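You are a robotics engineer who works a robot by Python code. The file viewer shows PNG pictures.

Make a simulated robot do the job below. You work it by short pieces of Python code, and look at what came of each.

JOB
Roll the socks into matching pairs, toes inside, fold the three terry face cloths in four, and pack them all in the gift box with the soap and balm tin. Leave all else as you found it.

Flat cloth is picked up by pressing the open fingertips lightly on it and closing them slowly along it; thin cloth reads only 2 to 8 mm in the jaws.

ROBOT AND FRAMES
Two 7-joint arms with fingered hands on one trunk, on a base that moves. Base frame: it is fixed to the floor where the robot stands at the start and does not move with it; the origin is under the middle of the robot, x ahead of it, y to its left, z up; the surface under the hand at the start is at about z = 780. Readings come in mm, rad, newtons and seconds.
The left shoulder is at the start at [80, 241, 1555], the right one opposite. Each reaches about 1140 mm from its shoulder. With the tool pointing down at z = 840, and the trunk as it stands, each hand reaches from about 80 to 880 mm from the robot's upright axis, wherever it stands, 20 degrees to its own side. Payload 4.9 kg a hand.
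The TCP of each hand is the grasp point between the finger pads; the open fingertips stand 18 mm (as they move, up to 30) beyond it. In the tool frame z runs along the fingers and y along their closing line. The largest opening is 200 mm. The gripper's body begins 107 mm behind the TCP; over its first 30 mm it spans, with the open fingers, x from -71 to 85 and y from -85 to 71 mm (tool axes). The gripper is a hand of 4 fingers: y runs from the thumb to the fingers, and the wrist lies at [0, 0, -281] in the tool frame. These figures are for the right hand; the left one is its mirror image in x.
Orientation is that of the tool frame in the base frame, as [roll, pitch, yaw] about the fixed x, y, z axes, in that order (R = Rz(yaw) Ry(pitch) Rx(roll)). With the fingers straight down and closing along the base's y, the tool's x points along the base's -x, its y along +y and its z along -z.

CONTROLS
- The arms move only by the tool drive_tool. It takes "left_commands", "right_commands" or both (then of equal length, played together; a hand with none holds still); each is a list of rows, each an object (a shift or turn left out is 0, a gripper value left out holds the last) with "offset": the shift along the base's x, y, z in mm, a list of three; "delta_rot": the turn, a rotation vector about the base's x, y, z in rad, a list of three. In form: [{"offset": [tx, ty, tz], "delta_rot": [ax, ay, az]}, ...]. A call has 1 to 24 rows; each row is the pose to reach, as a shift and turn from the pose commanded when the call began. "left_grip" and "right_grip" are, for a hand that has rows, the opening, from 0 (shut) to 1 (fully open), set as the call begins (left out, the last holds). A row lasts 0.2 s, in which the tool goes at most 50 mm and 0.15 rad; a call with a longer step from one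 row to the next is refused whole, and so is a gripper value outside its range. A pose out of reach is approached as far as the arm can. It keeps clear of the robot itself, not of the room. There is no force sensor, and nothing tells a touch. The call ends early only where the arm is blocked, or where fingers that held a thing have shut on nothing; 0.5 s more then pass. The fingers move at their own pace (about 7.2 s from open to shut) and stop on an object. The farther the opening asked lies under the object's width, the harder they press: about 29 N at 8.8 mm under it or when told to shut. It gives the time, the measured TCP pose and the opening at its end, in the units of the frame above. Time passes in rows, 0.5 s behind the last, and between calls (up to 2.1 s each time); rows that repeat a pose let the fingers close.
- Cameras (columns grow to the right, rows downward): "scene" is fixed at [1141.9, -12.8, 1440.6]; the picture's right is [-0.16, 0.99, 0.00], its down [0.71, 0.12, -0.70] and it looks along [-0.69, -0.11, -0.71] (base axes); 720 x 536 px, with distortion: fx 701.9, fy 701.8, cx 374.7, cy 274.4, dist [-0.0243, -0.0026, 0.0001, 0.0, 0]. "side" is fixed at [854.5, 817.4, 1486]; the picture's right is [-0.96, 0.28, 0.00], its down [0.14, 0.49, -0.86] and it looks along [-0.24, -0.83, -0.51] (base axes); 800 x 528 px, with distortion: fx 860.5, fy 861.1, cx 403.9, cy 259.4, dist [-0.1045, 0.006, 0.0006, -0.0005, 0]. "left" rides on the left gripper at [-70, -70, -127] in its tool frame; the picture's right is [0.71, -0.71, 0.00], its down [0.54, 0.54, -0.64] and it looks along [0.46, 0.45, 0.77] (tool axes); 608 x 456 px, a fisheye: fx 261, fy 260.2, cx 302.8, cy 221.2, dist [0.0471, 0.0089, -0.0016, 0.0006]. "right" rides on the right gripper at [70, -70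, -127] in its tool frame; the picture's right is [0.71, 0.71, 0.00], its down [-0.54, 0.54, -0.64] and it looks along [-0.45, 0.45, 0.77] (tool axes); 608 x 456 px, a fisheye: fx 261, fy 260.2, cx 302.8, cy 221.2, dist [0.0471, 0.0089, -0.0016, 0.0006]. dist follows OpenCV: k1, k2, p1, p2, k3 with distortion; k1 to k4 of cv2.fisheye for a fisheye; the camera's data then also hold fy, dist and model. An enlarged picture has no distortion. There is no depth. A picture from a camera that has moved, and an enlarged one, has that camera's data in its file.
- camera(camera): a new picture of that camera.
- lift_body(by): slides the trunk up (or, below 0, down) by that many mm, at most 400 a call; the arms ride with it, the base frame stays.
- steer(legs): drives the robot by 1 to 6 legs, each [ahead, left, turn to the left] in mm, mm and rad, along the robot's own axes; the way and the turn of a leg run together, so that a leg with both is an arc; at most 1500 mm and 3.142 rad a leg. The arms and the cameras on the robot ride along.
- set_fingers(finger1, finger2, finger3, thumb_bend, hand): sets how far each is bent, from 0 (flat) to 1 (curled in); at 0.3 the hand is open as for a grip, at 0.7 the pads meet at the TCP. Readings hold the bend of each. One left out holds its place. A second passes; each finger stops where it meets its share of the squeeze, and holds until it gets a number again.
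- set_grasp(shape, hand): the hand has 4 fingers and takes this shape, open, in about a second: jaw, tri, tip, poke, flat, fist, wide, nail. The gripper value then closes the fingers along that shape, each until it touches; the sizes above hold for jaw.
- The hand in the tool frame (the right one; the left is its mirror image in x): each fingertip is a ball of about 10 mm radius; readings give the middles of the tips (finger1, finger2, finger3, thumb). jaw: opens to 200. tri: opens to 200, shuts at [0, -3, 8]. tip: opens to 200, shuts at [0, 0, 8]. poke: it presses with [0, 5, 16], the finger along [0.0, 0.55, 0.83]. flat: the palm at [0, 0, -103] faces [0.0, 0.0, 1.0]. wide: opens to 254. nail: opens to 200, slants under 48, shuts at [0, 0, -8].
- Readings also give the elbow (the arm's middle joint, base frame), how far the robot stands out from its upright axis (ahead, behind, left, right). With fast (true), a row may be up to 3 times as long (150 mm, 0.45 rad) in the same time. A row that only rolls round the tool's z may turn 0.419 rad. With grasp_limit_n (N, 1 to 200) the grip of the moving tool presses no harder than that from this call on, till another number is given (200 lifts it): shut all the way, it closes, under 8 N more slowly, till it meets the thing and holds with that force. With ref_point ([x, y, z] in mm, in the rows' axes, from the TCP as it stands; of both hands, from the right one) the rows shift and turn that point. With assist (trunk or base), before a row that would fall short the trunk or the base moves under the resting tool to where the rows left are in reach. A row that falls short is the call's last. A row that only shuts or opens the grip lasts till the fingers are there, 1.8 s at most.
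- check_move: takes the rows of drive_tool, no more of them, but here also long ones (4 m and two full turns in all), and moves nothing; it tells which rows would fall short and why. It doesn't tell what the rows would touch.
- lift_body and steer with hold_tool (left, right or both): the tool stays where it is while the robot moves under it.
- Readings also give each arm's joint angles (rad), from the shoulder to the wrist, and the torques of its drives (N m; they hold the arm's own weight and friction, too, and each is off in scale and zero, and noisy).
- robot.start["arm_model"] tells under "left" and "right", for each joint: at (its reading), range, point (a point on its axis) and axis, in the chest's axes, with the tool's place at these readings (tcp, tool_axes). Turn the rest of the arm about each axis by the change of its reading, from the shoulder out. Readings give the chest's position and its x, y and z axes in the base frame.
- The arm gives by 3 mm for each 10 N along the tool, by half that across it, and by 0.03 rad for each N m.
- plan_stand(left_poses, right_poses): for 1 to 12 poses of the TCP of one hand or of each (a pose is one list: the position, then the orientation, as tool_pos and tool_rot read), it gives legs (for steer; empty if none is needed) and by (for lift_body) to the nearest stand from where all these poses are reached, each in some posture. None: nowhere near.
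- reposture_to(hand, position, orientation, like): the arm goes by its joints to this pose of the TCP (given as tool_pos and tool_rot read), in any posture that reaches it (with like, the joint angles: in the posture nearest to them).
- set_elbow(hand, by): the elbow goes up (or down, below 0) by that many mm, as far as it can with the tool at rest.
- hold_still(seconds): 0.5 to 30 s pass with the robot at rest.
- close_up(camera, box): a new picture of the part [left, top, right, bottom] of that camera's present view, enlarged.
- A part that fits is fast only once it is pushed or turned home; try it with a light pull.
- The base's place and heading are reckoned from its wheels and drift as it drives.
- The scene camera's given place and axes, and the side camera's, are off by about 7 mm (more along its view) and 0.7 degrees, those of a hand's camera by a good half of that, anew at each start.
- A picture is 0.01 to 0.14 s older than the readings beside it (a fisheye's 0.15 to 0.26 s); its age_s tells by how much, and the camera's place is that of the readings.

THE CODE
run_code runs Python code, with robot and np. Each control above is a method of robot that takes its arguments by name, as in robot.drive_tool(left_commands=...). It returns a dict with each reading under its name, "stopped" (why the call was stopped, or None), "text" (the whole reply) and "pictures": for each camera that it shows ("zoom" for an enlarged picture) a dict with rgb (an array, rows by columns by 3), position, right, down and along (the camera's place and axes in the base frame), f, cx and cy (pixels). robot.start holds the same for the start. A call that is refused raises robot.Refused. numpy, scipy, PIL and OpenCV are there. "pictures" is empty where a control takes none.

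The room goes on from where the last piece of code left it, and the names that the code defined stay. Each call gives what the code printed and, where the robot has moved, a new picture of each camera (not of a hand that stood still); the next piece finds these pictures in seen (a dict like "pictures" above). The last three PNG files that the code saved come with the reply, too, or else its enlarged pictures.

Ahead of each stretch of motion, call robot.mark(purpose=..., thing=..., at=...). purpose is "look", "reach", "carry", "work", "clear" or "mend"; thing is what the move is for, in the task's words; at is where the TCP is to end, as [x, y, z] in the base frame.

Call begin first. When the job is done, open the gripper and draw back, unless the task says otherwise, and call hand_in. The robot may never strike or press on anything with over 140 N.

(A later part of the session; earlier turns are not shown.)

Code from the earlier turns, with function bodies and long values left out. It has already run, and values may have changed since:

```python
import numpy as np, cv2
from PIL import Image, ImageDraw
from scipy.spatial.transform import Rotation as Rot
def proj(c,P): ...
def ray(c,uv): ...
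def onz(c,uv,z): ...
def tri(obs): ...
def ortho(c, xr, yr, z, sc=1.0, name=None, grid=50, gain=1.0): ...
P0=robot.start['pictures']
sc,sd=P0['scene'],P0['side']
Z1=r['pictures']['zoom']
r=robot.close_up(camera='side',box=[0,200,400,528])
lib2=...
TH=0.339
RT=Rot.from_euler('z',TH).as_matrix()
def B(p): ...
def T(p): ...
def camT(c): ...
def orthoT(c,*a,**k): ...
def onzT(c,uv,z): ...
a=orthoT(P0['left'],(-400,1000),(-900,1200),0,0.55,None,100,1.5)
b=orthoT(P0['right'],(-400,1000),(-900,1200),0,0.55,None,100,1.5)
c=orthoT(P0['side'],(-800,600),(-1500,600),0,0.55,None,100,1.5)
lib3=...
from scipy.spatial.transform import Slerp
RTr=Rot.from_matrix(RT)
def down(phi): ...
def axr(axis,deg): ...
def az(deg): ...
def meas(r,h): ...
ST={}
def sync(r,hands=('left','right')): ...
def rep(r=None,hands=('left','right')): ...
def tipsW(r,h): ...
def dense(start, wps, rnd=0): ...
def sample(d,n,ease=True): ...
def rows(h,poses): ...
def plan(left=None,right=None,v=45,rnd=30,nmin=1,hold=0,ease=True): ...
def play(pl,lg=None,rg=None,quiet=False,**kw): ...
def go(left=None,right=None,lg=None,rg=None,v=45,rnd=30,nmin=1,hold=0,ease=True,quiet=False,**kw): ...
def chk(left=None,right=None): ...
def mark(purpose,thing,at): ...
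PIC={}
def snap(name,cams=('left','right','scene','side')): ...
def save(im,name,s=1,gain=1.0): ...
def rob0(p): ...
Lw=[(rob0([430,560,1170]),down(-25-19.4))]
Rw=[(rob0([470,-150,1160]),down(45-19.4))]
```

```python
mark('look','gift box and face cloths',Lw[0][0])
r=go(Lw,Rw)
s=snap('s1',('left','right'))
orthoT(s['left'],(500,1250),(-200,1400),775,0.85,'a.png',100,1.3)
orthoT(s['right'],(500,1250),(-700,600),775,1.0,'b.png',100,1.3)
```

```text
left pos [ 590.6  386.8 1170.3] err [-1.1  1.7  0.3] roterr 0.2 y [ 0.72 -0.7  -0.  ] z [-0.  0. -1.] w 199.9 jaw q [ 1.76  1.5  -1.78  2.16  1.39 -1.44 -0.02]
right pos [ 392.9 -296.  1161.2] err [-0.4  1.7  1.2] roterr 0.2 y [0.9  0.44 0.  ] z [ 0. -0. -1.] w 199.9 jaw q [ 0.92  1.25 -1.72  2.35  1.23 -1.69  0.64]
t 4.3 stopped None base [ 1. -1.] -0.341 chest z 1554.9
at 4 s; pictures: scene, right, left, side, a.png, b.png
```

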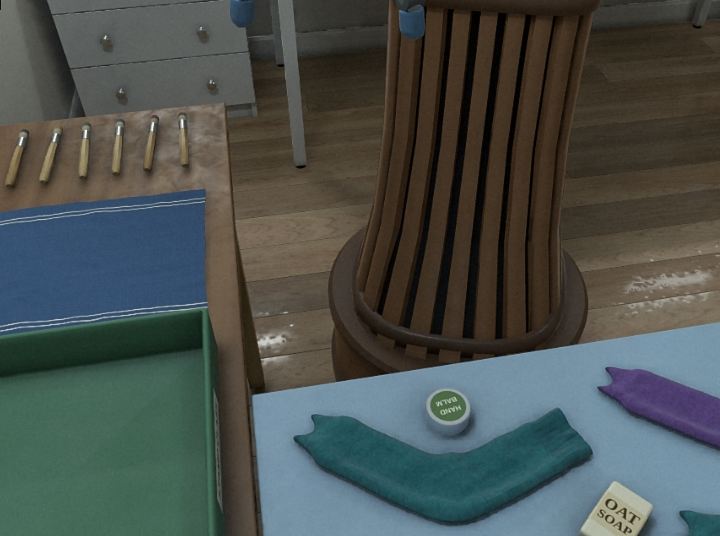

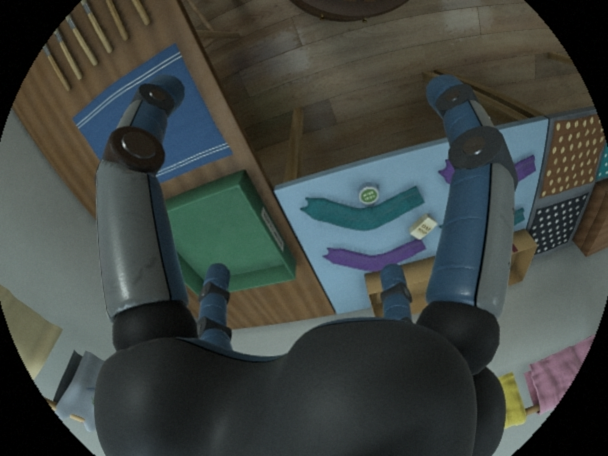

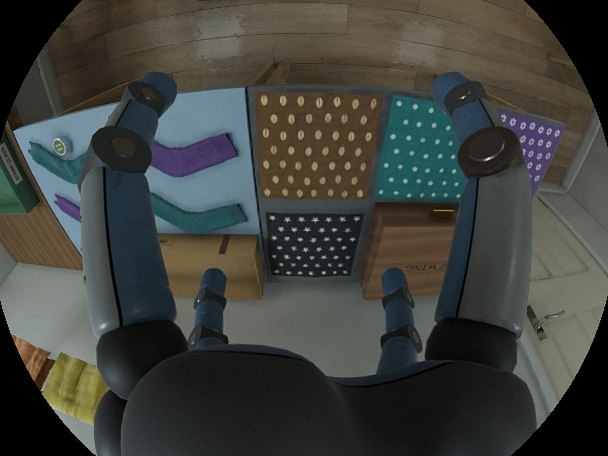

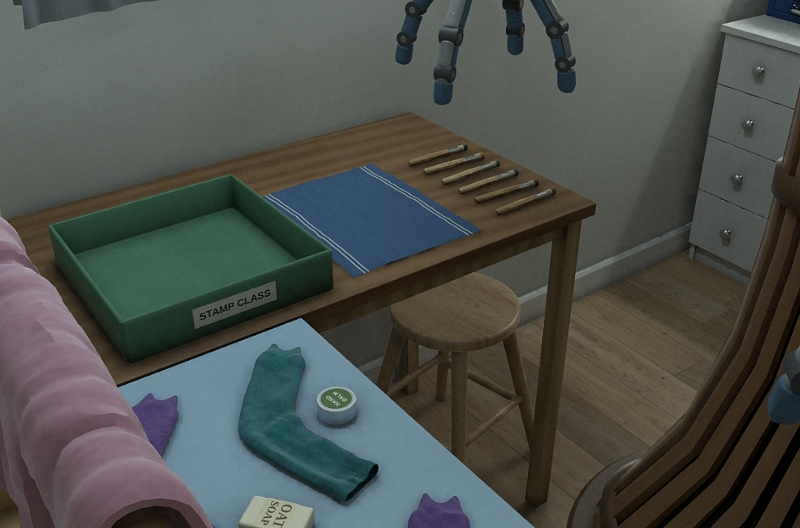

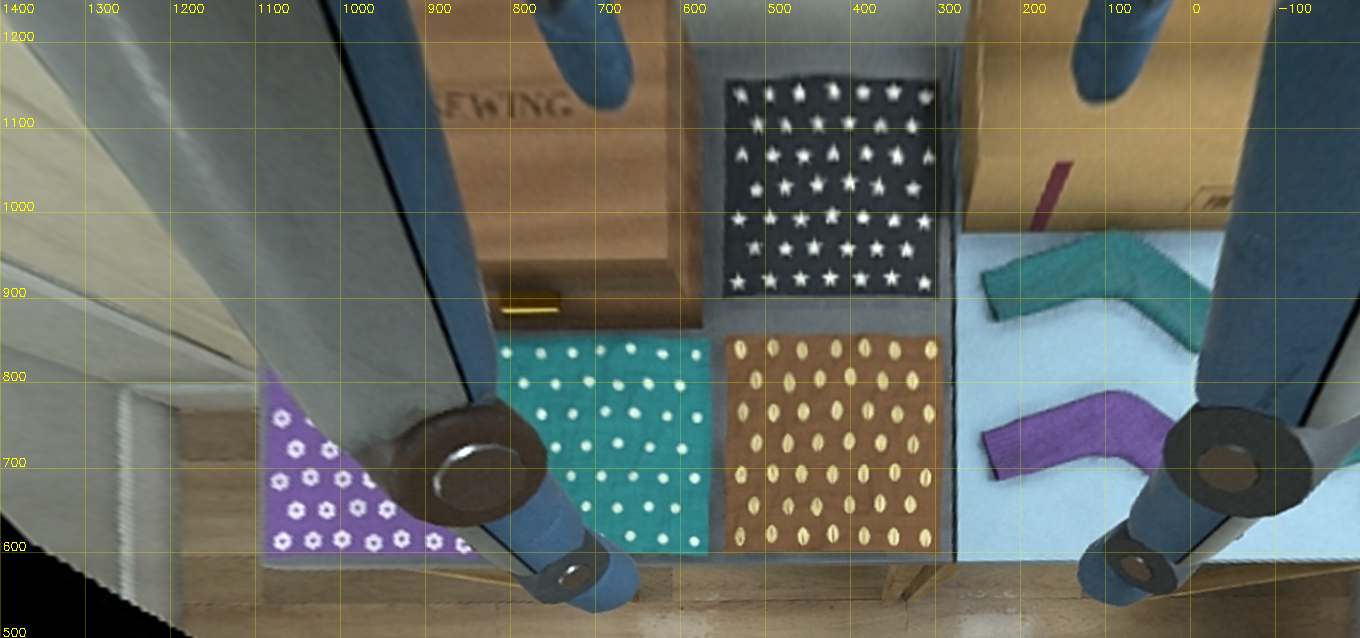

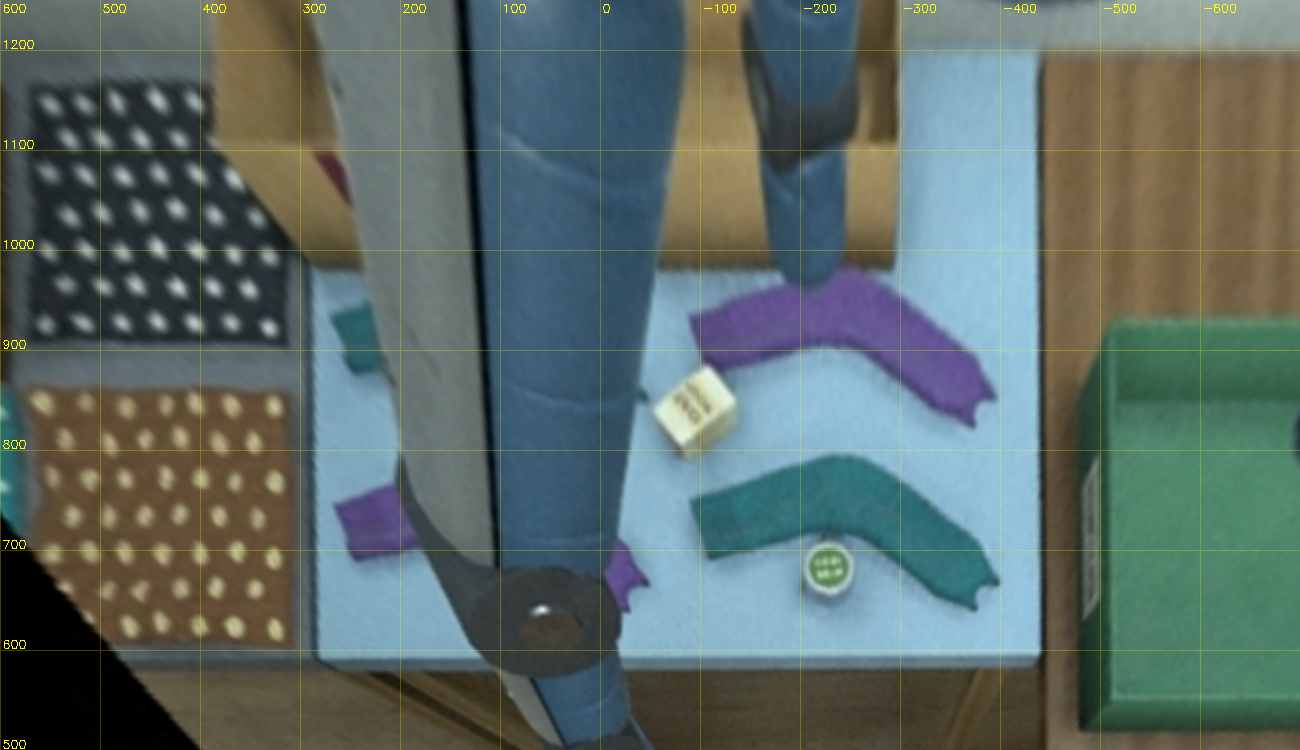

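```python
Z={}
for n,box in [('brown',[255,85,385,205]),('star',[262,200,368,290]),('teal',[372,90,480,205])]:
    Z[n]=robot.close_up(camera='left',box=box)['pictures']['zoom']; save(Z[n],n+'.png',1.5,1.3)
```

```text
at 4 s; pictures: brown.png, star.png, teal.png
```

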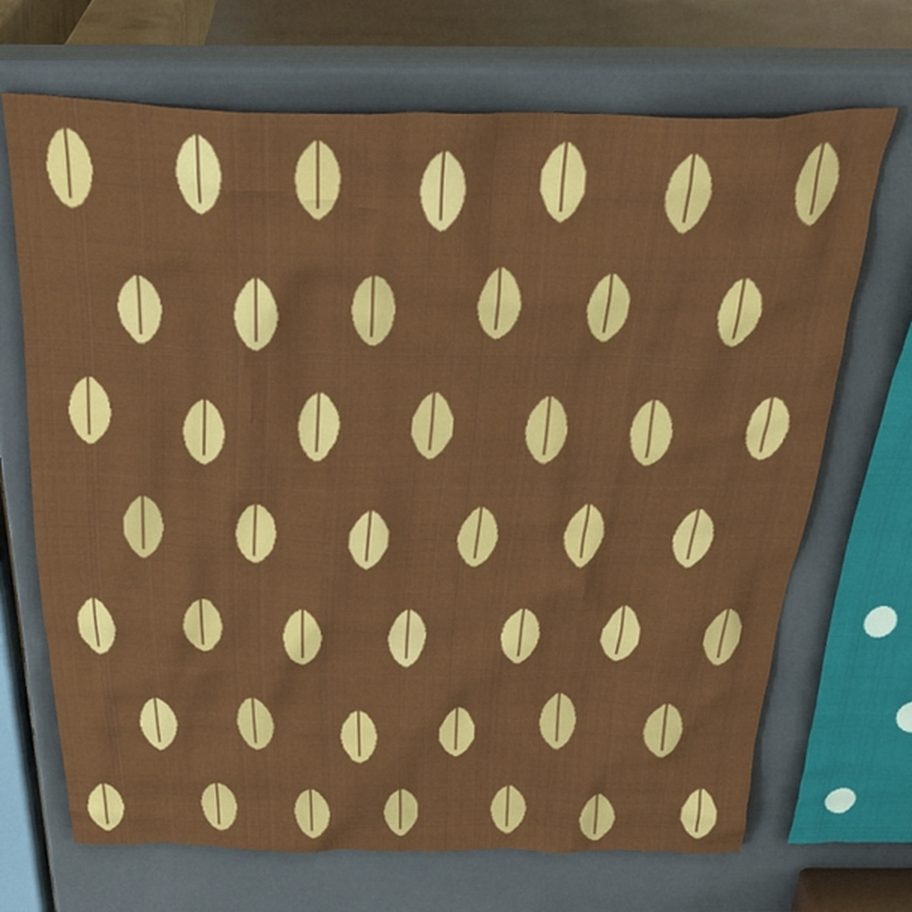

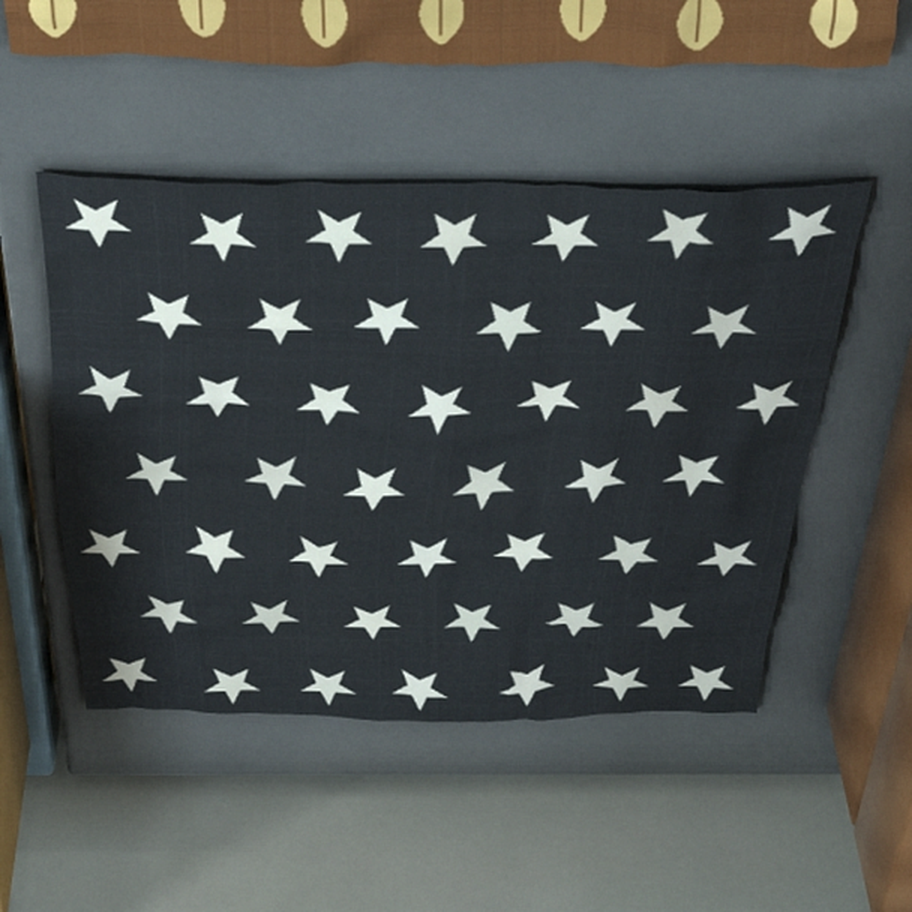

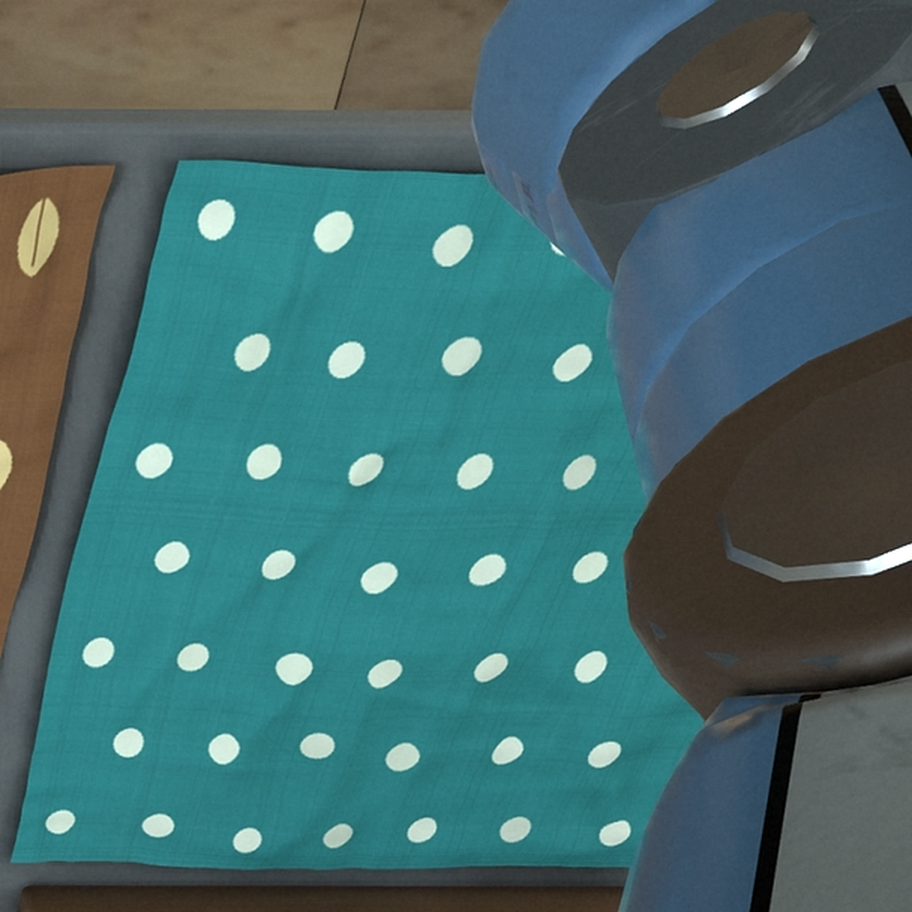

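```python
Z['purple']=robot.close_up(camera='left',box=[490,100,570,200])['pictures']['zoom']; save(Z['purple'],'a.png',1.2,1.3)
Z['rl']=robot.close_up(camera='left',box=[20,340,100,420])['pictures']['zoom']; save(Z['rl'],'b.png',1.2,1.3)
Z['rr']=robot.close_up(camera='right',box=[500,340,590,425])['pictures']['zoom']; save(Z['rr'],'c.png',1.2,1.3)
```

```text
at 4 s; pictures: a.png, b.png, c.png
```

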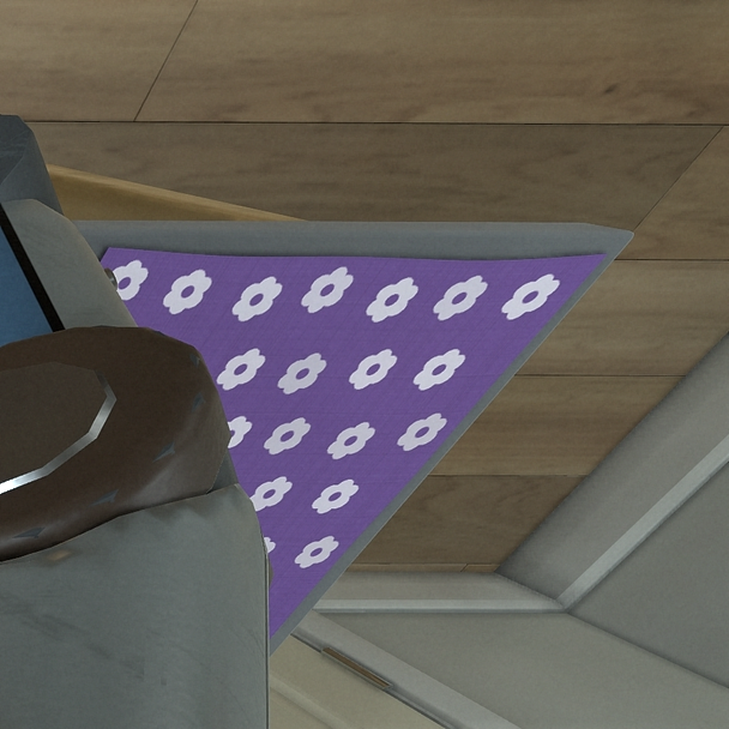

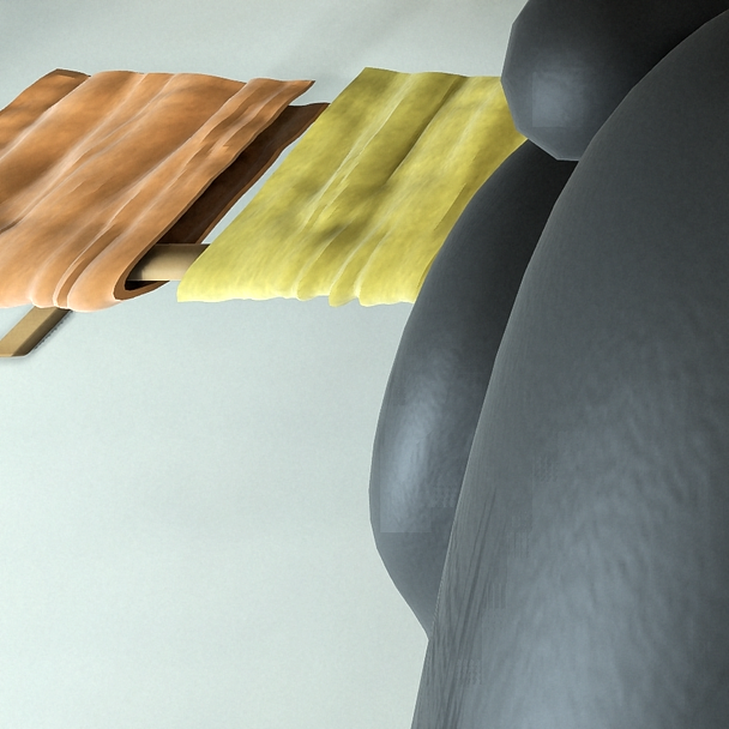

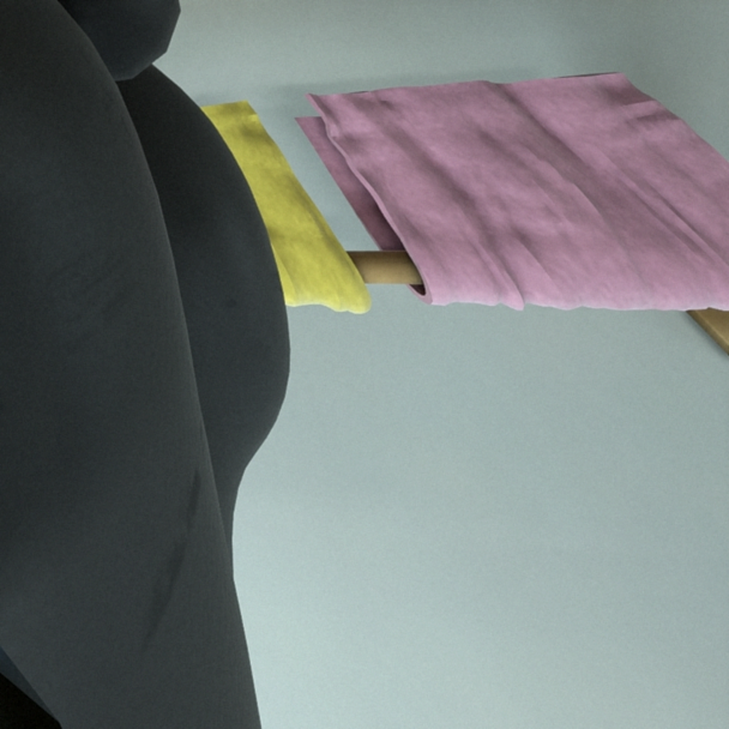

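```python
d=Rot.from_euler('z',-TH/2).apply(B([260,-20,0]))/np.sinc(TH/2/np.pi)
print(d)
mark('reach','socks',[730,-170,1160])
r=robot.steer(legs=[[float(d[0]),float(d[1]),TH]]); sync(r); rep()
s=snap('s2',('left','right'))
orthoT(s['right'],(550,1250),(-600,400),775,1.3,'b.png',50,1.3)
```

```text
[260.89526278  24.26190286   0.        ]
left pos [ 685.2  543.9 1169.7] err [0. 0. 0.] roterr 0.0 y [ 0.91 -0.42 -0.01] z [-0.01  0.   -1.  ] w 199.9 jaw q [ 1.76  1.5  -1.78  2.15  1.39 -1.44 -0.02]
right pos [ 725.5 -165.7 1160.8] err [0. 0. 0.] roterr 0.0 y [0.7  0.71 0.  ] z [ 0.  0. -1.] w 199.9 jaw q [ 0.92  1.25 -1.72  2.35  1.23 -1.69  0.64]
t 7.2 stopped None base [257. -16.] 0.0 chest z 1554.8
at 7 s; pictures: scene, right, left, side, b.png
```

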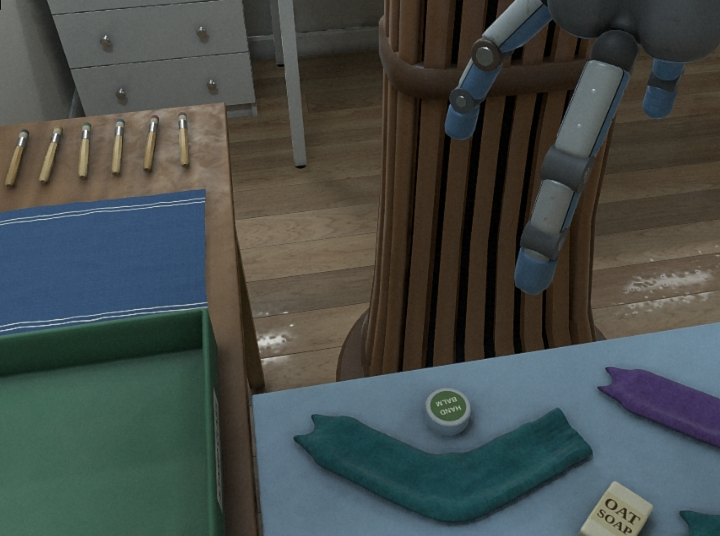

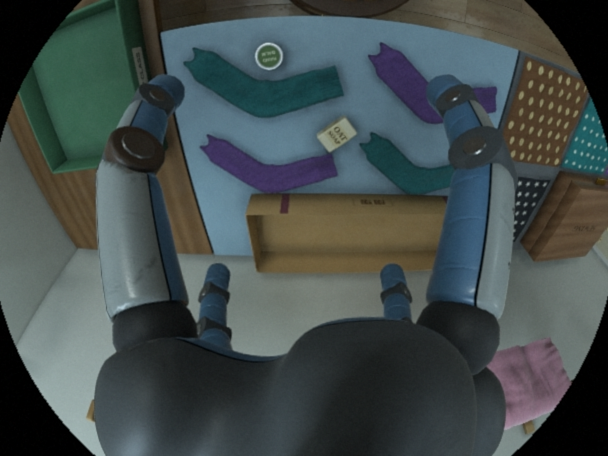

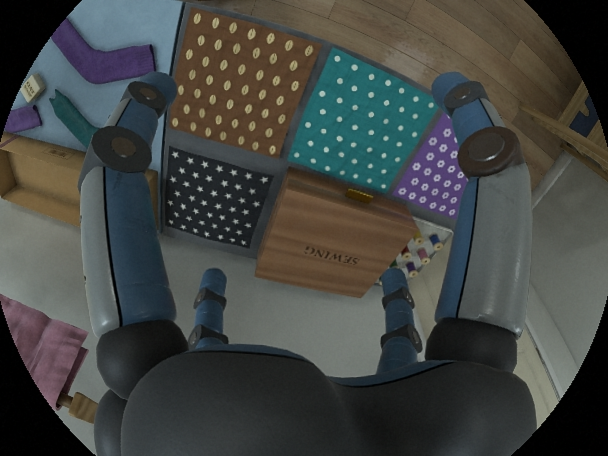

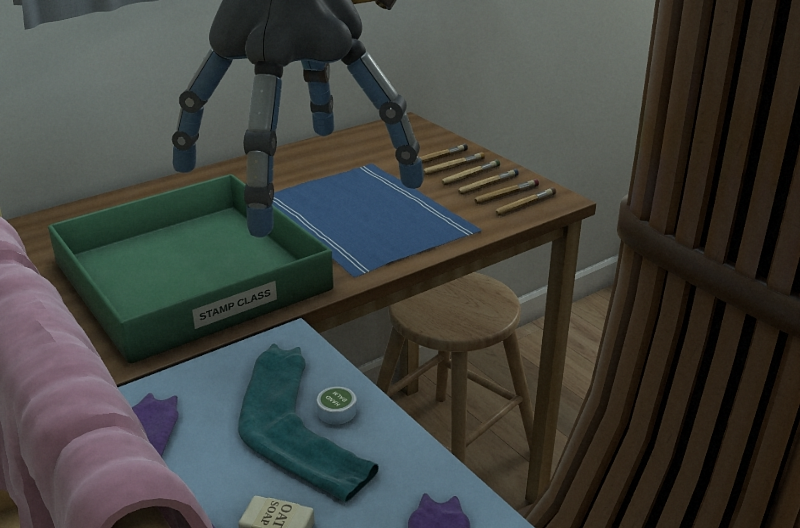

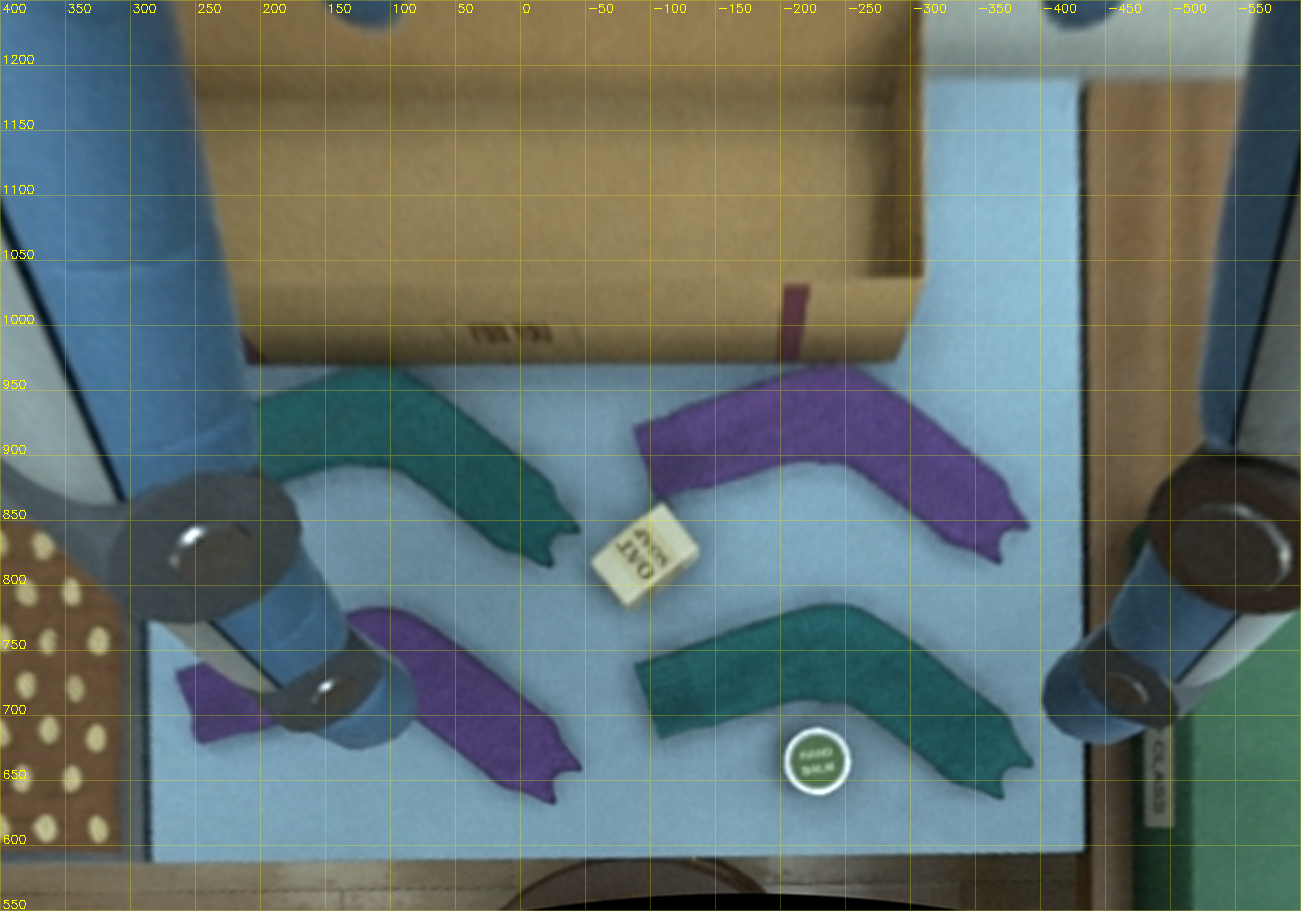

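```python
Z['a']=robot.close_up(camera='side',box=[220,335,400,515])['pictures']['zoom']; save(Z['a'],'a.png',1.2,1.4)
Z['b']=robot.close_up(camera='scene',box=[280,370,610,536])['pictures']['zoom']; save(Z['b'],'b.png',1.6,1.4)
Z['c']=robot.close_up(camera='right',box=[170,20,380,220])['pictures']['zoom']; save(Z['c'],'c.png',1.6,1.4)
```

```text
at 7 s; pictures: a.png, b.png, c.png
```

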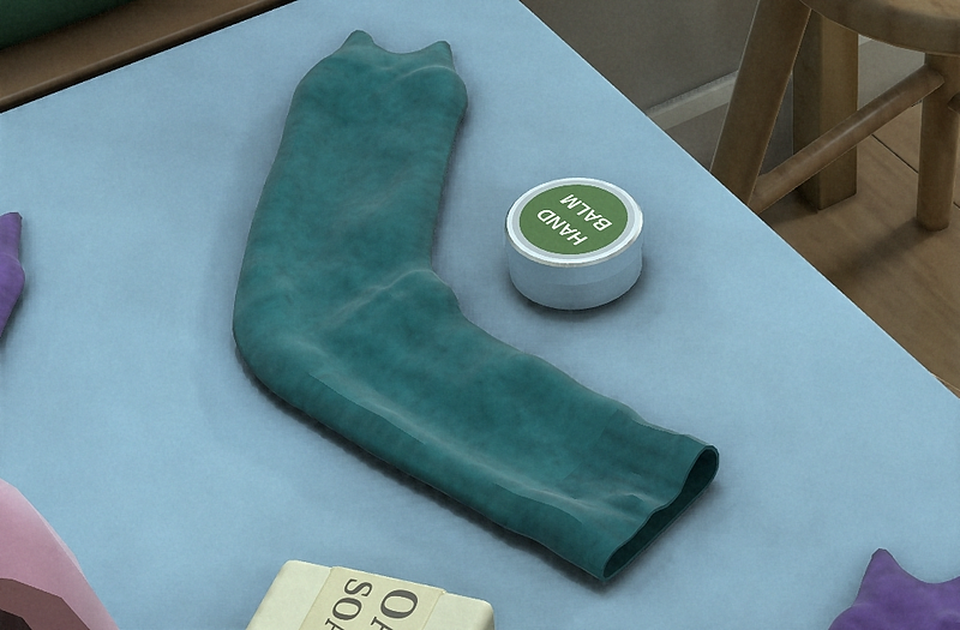

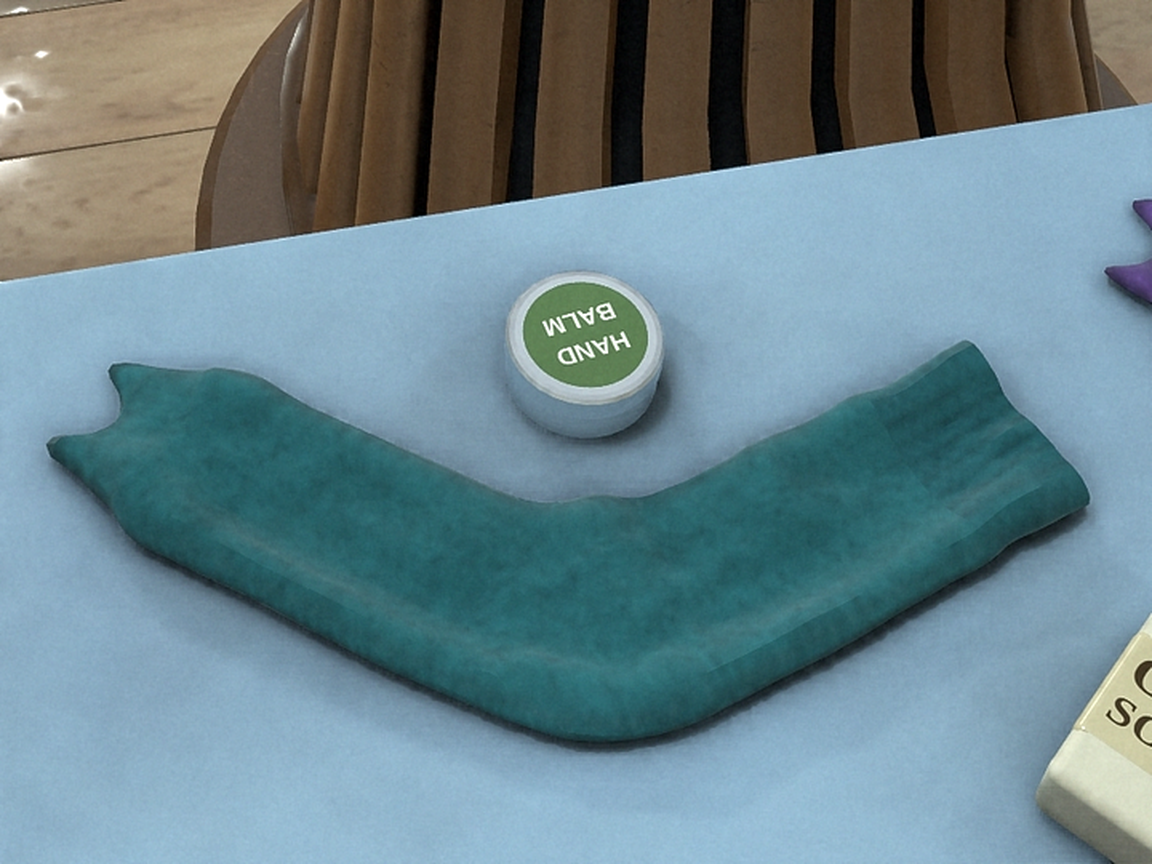

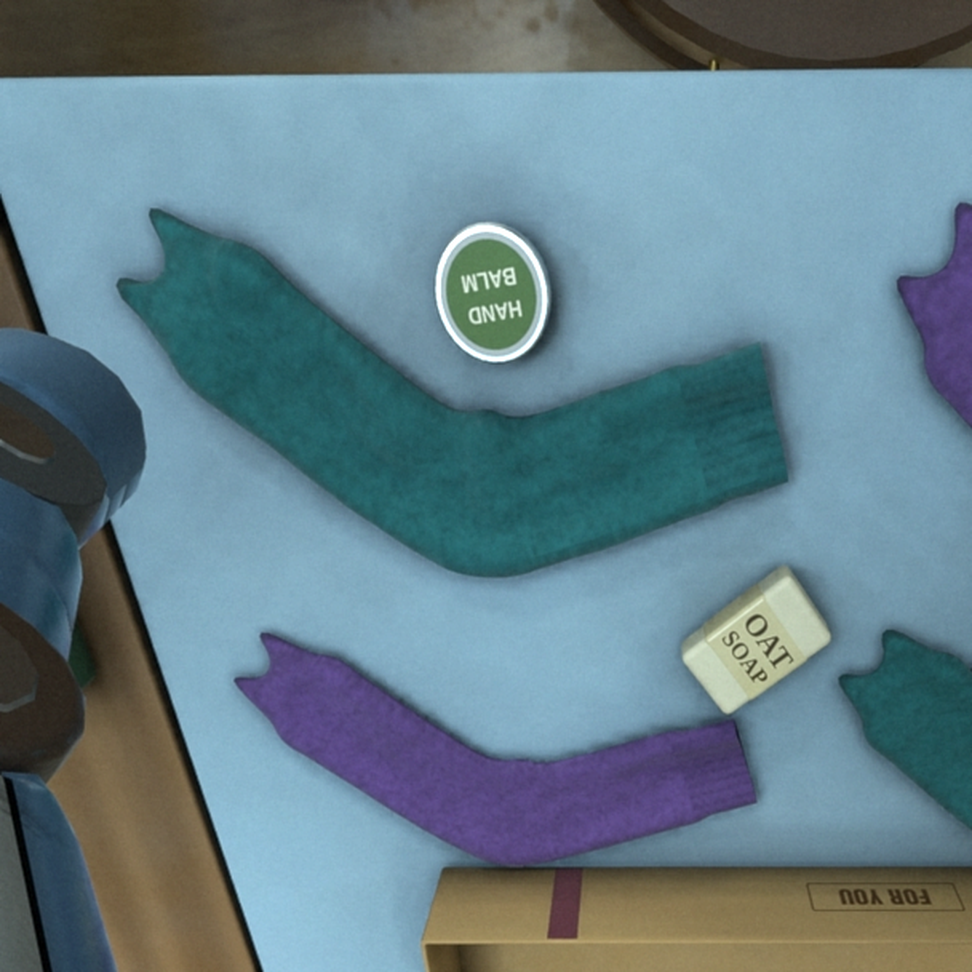

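```python
def zp(z,uv,s): return (z,((uv[0]+0.5)/s-0.5,(uv[1]+0.5)/s-0.5))
def triT(obs):
    P,res=tri(obs); return T(P).round(1),res
for n,a,b,c in [('horn front',(440,43),(114,367),(154,211)),('horn back',(357,32),(50,443),(119,283)),('tin',(574,219),(584,334),(492,293))]:
    print(n,triT([zp(Z['a'],a,1.2),zp(Z['b'],b,1.6)]),triT([zp(Z['a'],a,1.2),zp(Z['c'],c,1.6)]),triT([zp(Z['b'],b,1.6),zp(Z['c'],c,1.6)]))
s1,s2=PIC['s1'],PIC['s2']
print('pink BL',triT([(s2['left'],(88,333)),(s2['right'],(551,340))]))
print('yellow BR',triT([zp(Z['rl'],(364,68),1.2),]*1+[(s1['left'],(60,353))]) if 0 else '')
print('pink BL2',triT([(s2['left'],(88,333)),zp(Z['rr'],(624,73),1.2)]))
Lh=[([901,226,870],down(-29))]; Rh=[([853,2,870],down(11))]
chk(Lh,Rh)
```

```text
horn front (array([ 634.1, -384.6,  775.7]), array([1., 1.])) (array([ 639. , -366.2,  788.7]), array([3.5, 3.5])) (array([ 633.5, -379. ,  766.1]), array([6.7, 6.7]))
horn back (array([ 659.5, -407.3,  778.4]), array([1.2, 1.2])) (array([ 663.4, -388.6,  790.8]), array([3.8, 3.8])) (array([ 659. , -402.1,  768. ]), array([6.5, 6.5]))
tin (array([ 660.5, -238.4,  795.6]), array([1.1, 1.1])) (array([ 664.1, -225.2,  807. ]), array([2.7, 2.7])) (array([ 660.5, -231.4,  788.7]), array([6.3, 6.3]))
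pink BL (array([1016.8,  311.4, 1174.7]), array([1.3, 1.3]))
yellow BR 
pink BL2 (array([1019.6,  309.9, 1173. ]), array([0.5, 0.5]))
left every row is in reach
left fingertips at the last pose, as now bent (base frame): [[756.0, 404.0, 862.0], [883.0, 494.0, 863.0], [792.0, 621.0, 863.0], [666.0, 530.0, 862.0]]
right every row is in reach
right fingertips at the last pose, as now bent (base frame): [[748.0, 379.0, 862.0], [897.0, 340.0, 862.0], [859.0, 191.0, 862.0], [709.0, 229.0, 862.0]]
at 7 s; pictures: scene, side
```

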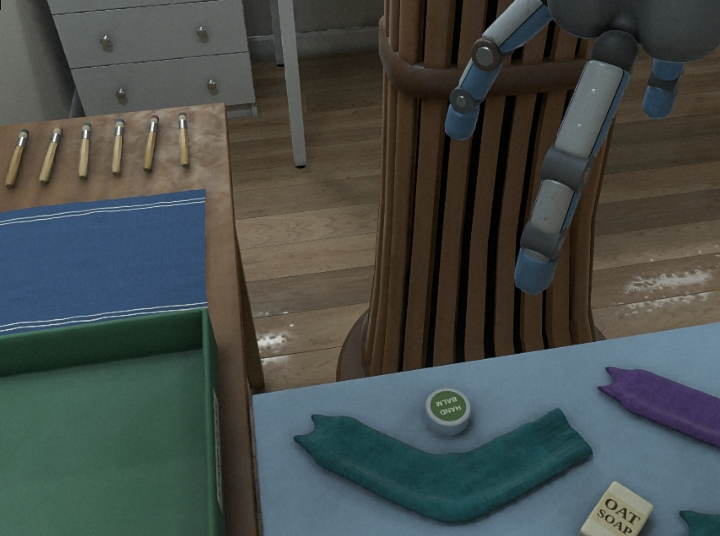

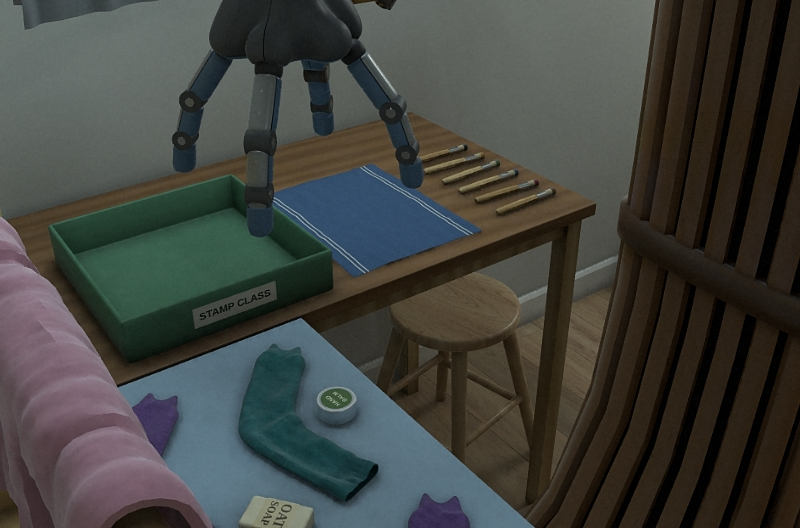

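```python
mark('reach','teal sock',[853,2,865])
r=go([([860,300,960],down(-28)),([901,226,865],down(-29))],[([830,-40,960],down(20)),([853,2,865],down(11))],lg=0.3,rg=0.3,nmin=22,rnd=70)
print(r['left_fingertips'],r['right_fingertips'],r['left_bend'])
s=snap('s3')
PIC['s3']['r']=r
orthoT(s['left'],(700,1000),(-100,350),780,2.5,'a.png',50,1.3)
orthoT(s['right'],(700,1000),(-150,300),780,2.5,'b.png',50,1.3)
```

```text
left pos [900.4 225.6 865. ] err [-0.6 -0.4 -0. ] roterr 0.2 y [ 0.88 -0.48 -0.  ] z [ 0.  0. -1.] w 58.5 jaw q [ 0.86  1.   -1.9   1.48  0.99 -1.24  0.31]
right pos [851.8   1.2 865.1] err [-1.2 -0.8  0.1] roterr 0.2 y [ 0.98  0.19 -0.  ] z [-0. -0. -1.] w 59.8 jaw q [ 0.4   0.86 -1.73  1.44  0.87 -1.37  0.97]
t 12.0 stopped None base [256. -16.] 0.0 chest z 1554.0
[[-38.7, -0.1, 7.3], [-0.5, 38.6, 8.2], [39.2, 0.0, 8.4], [-0.3, -39.9, 8.0]] [[39.0, 0.5, 8.3], [0.0, 39.1, 8.3], [-39.1, -0.1, 8.0], [-0.2, -39.8, 8.1]] [0.58, 0.58, 0.58, 0.58]
at 12 s; pictures: scene, right, left, side, a.png, b.png
```

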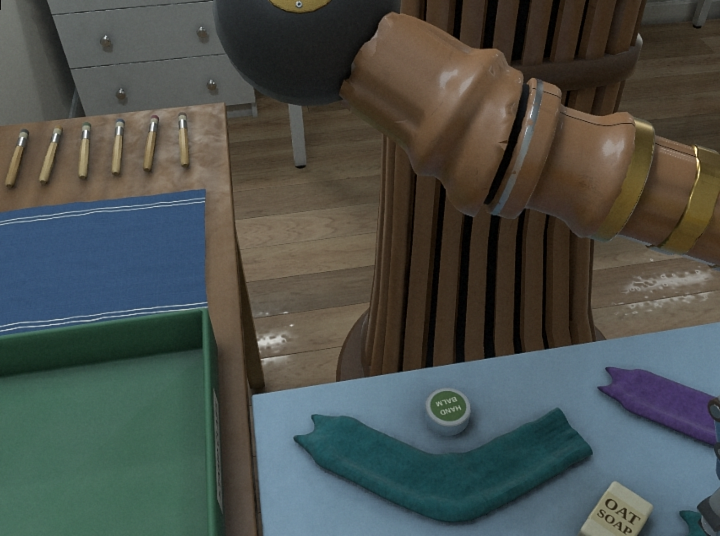

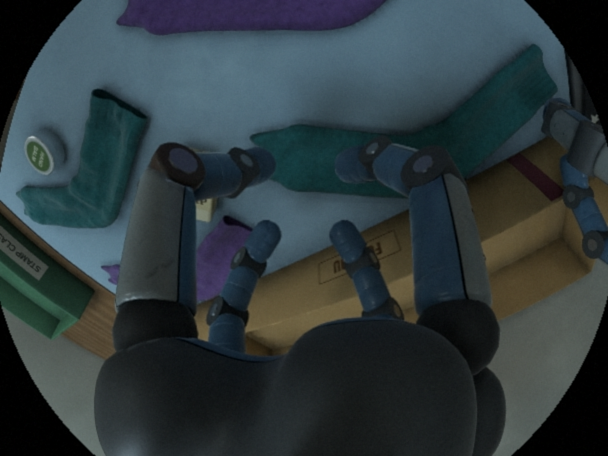

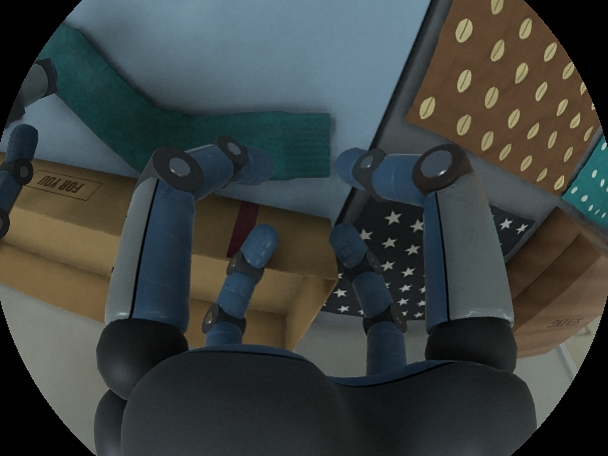

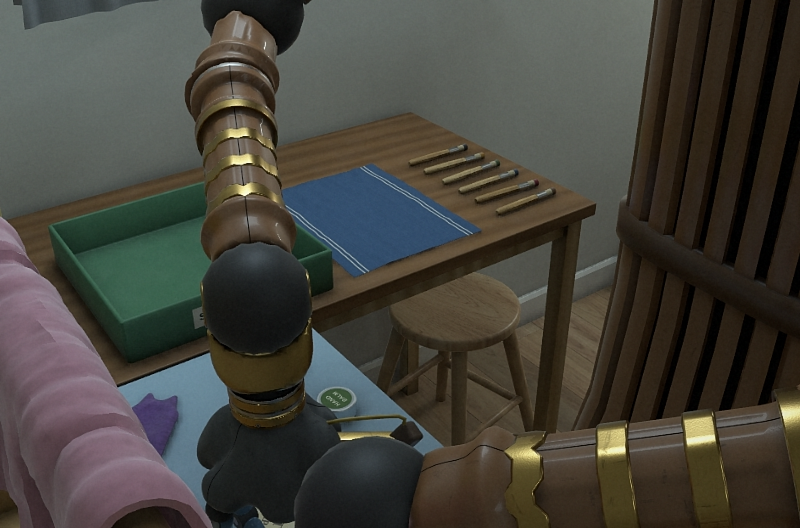

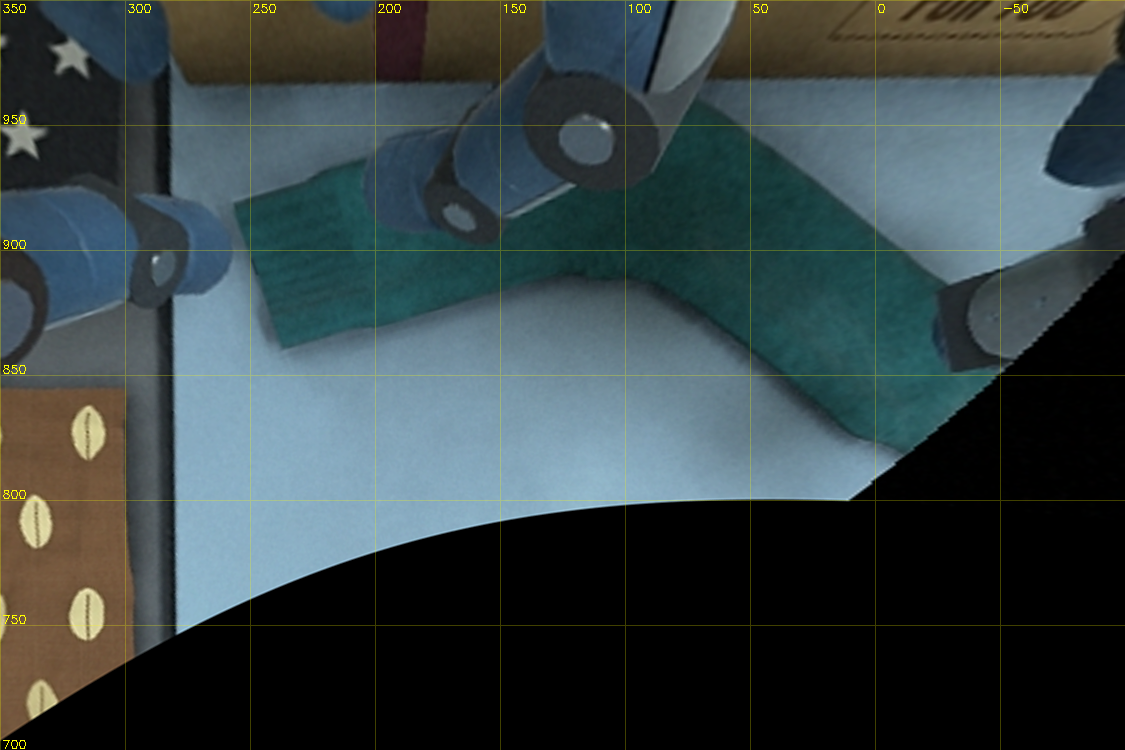

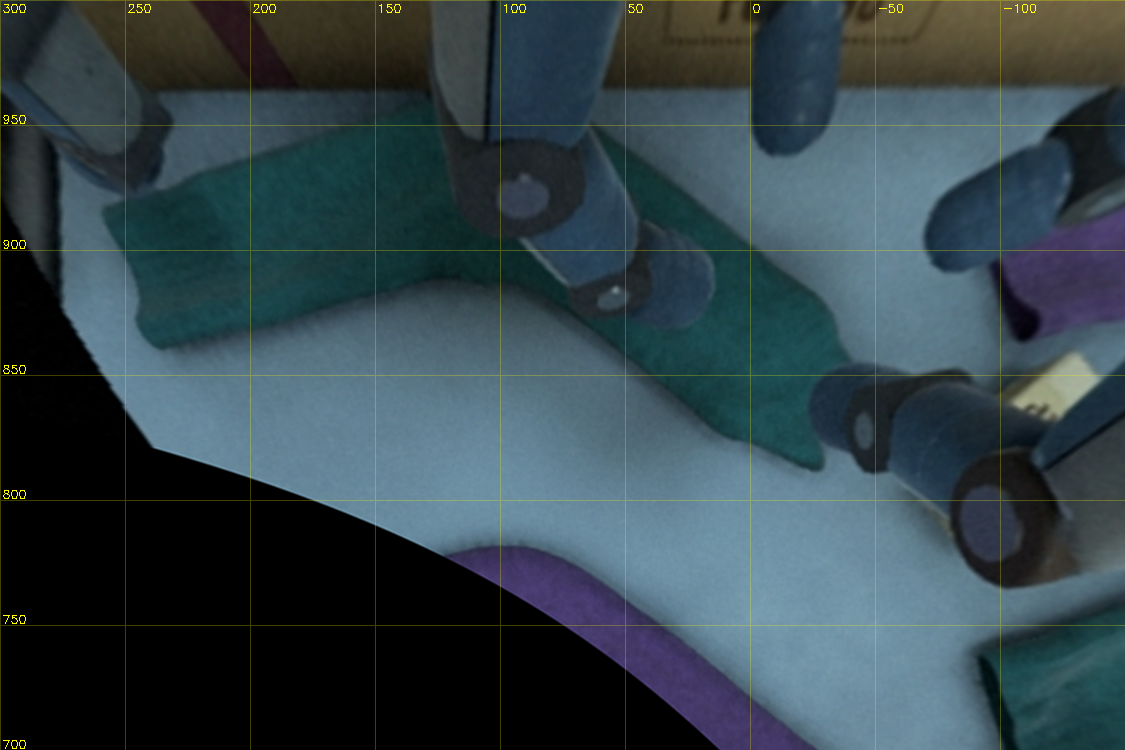

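```python
s3=PIC['s3']
def toolcam(c,r,h):
    p=np.array(r[h+'_tool_pos']); R=Rot.from_euler('xyz',r[h+'_tool_rot']).inv(); d=dict(c)
    d['position']=R.apply(c['position']-p)
    for k in ['right','down','along']: d[k]=R.apply(c[k])
    return d
def onplane(c,uv,k,val):
    D=ray(c,uv); p=np.asarray(c['position']); return (p+D*(val-p[k])/D[k]).round(1)
tc=toolcam(s3['right'],s3['r'],'right'); print(tc['position'])
print('w60 thumb PIP,DIP',onplane(tc,(181,162),0,13),onplane(tc,(242,159),0,11))
print('w60 f1 PIP,DIP',onplane(tc,(423,165),1,-13),onplane(tc,(374,147),1,-11))
print('open thumb',onplane(tc,(139,144),0,13),onplane(tc,(157,95),0,11))
print('tips proj',proj(tc,np.array(s3['r']['right_fingertips'])).round(1))
im=cv2.resize(s3['right']['rgb'][100:360,100:500],None,fx=3,fy=3,interpolation=cv2.INTER_CUBIC); im=np.clip(im*1.6,0,255).astype(np.uint8)
for t in s3['r']['right_fingertips']:
    t=np.array(t); uv=proj(tc,t); rr=261*10/np.linalg.norm(t-tc['position'])
    cv2.circle(im,(int((uv[0]-100+.5)*3),int((uv[1]-100+.5)*3)),int(rr*3),(255,255,0),1)
Image.fromarray(im).save('a.png')
tl=toolcam(s3['left'],s3['r'],'left')
im=cv2.resize(s3['left']['rgb'][100:360,100:500],None,fx=3,fy=3,interpolation=cv2.INTER_CUBIC); im=np.clip(im*1.4,0,255).astype(np.uint8)
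for t in s3['r']['left_fingertips']:
    t=np.array(t); uv=proj(tl,t); rr=261*10/np.linalg.norm(t-tl['position'])
    cv2.circle(im,(int((uv[0]-100+.5)*3),int((uv[1]-100+.5)*3)),int(rr*3),(255,255,0),1)
Image.fromarray(im).save('b.png')
# table height: match left s2 and s3 on the printed cloths at several heights
def score(c1,c2,xr,yr,z):
    a=cv2.cvtColor(orthoT(c1,xr,yr,z,1.5,None,0),cv2.COLOR_RGB2GRAY).astype(np.float32); b=cv2.cvtColor(orthoT(c2,xr,yr,z,1.5,None,0),cv2.COLOR_RGB2GRAY).astype(np.float32)
    m=cv2.matchTemplate(a,b[20:-20,20:-20],cv2.TM_CCOEFF_NORMED); _,mx,_,loc=cv2.minMaxLoc(m); return round(mx,3),round((loc[1]-20)/1.5,1),round((loc[0]-20)/1.5,1)
for z in (765,770,775,780,785): print(z,score(s2['left'],s3['left'],(700,850),(300,450),z))
```

```text
[  69.58913496  -70.1302906  -126.84886533]
w60 thumb PIP,DIP [ 13.  -73.2 -49.9] [ 11.  -52.1 -16.7]
w60 f1 PIP,DIP [ 71.5 -13.  -49.9] [ 58.7 -11.  -12.4]
open thumb [ 13.  -87.9 -55.6] [  11.  -101.3  -18.2]
tips proj [[351.2 166.6]
 [342.1 235. ]
 [264.4 235.2]
 [255.1 165.5]]
765 (0.573, -13.3, -13.3)
770 (0.626, -9.3, 13.3)
775 (0.863, -7.3, 11.3)
780 (0.857, -4.7, 5.3)
785 (0.816, -2.0, 0.0)
at 12 s; pictures: a.png, b.png
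```

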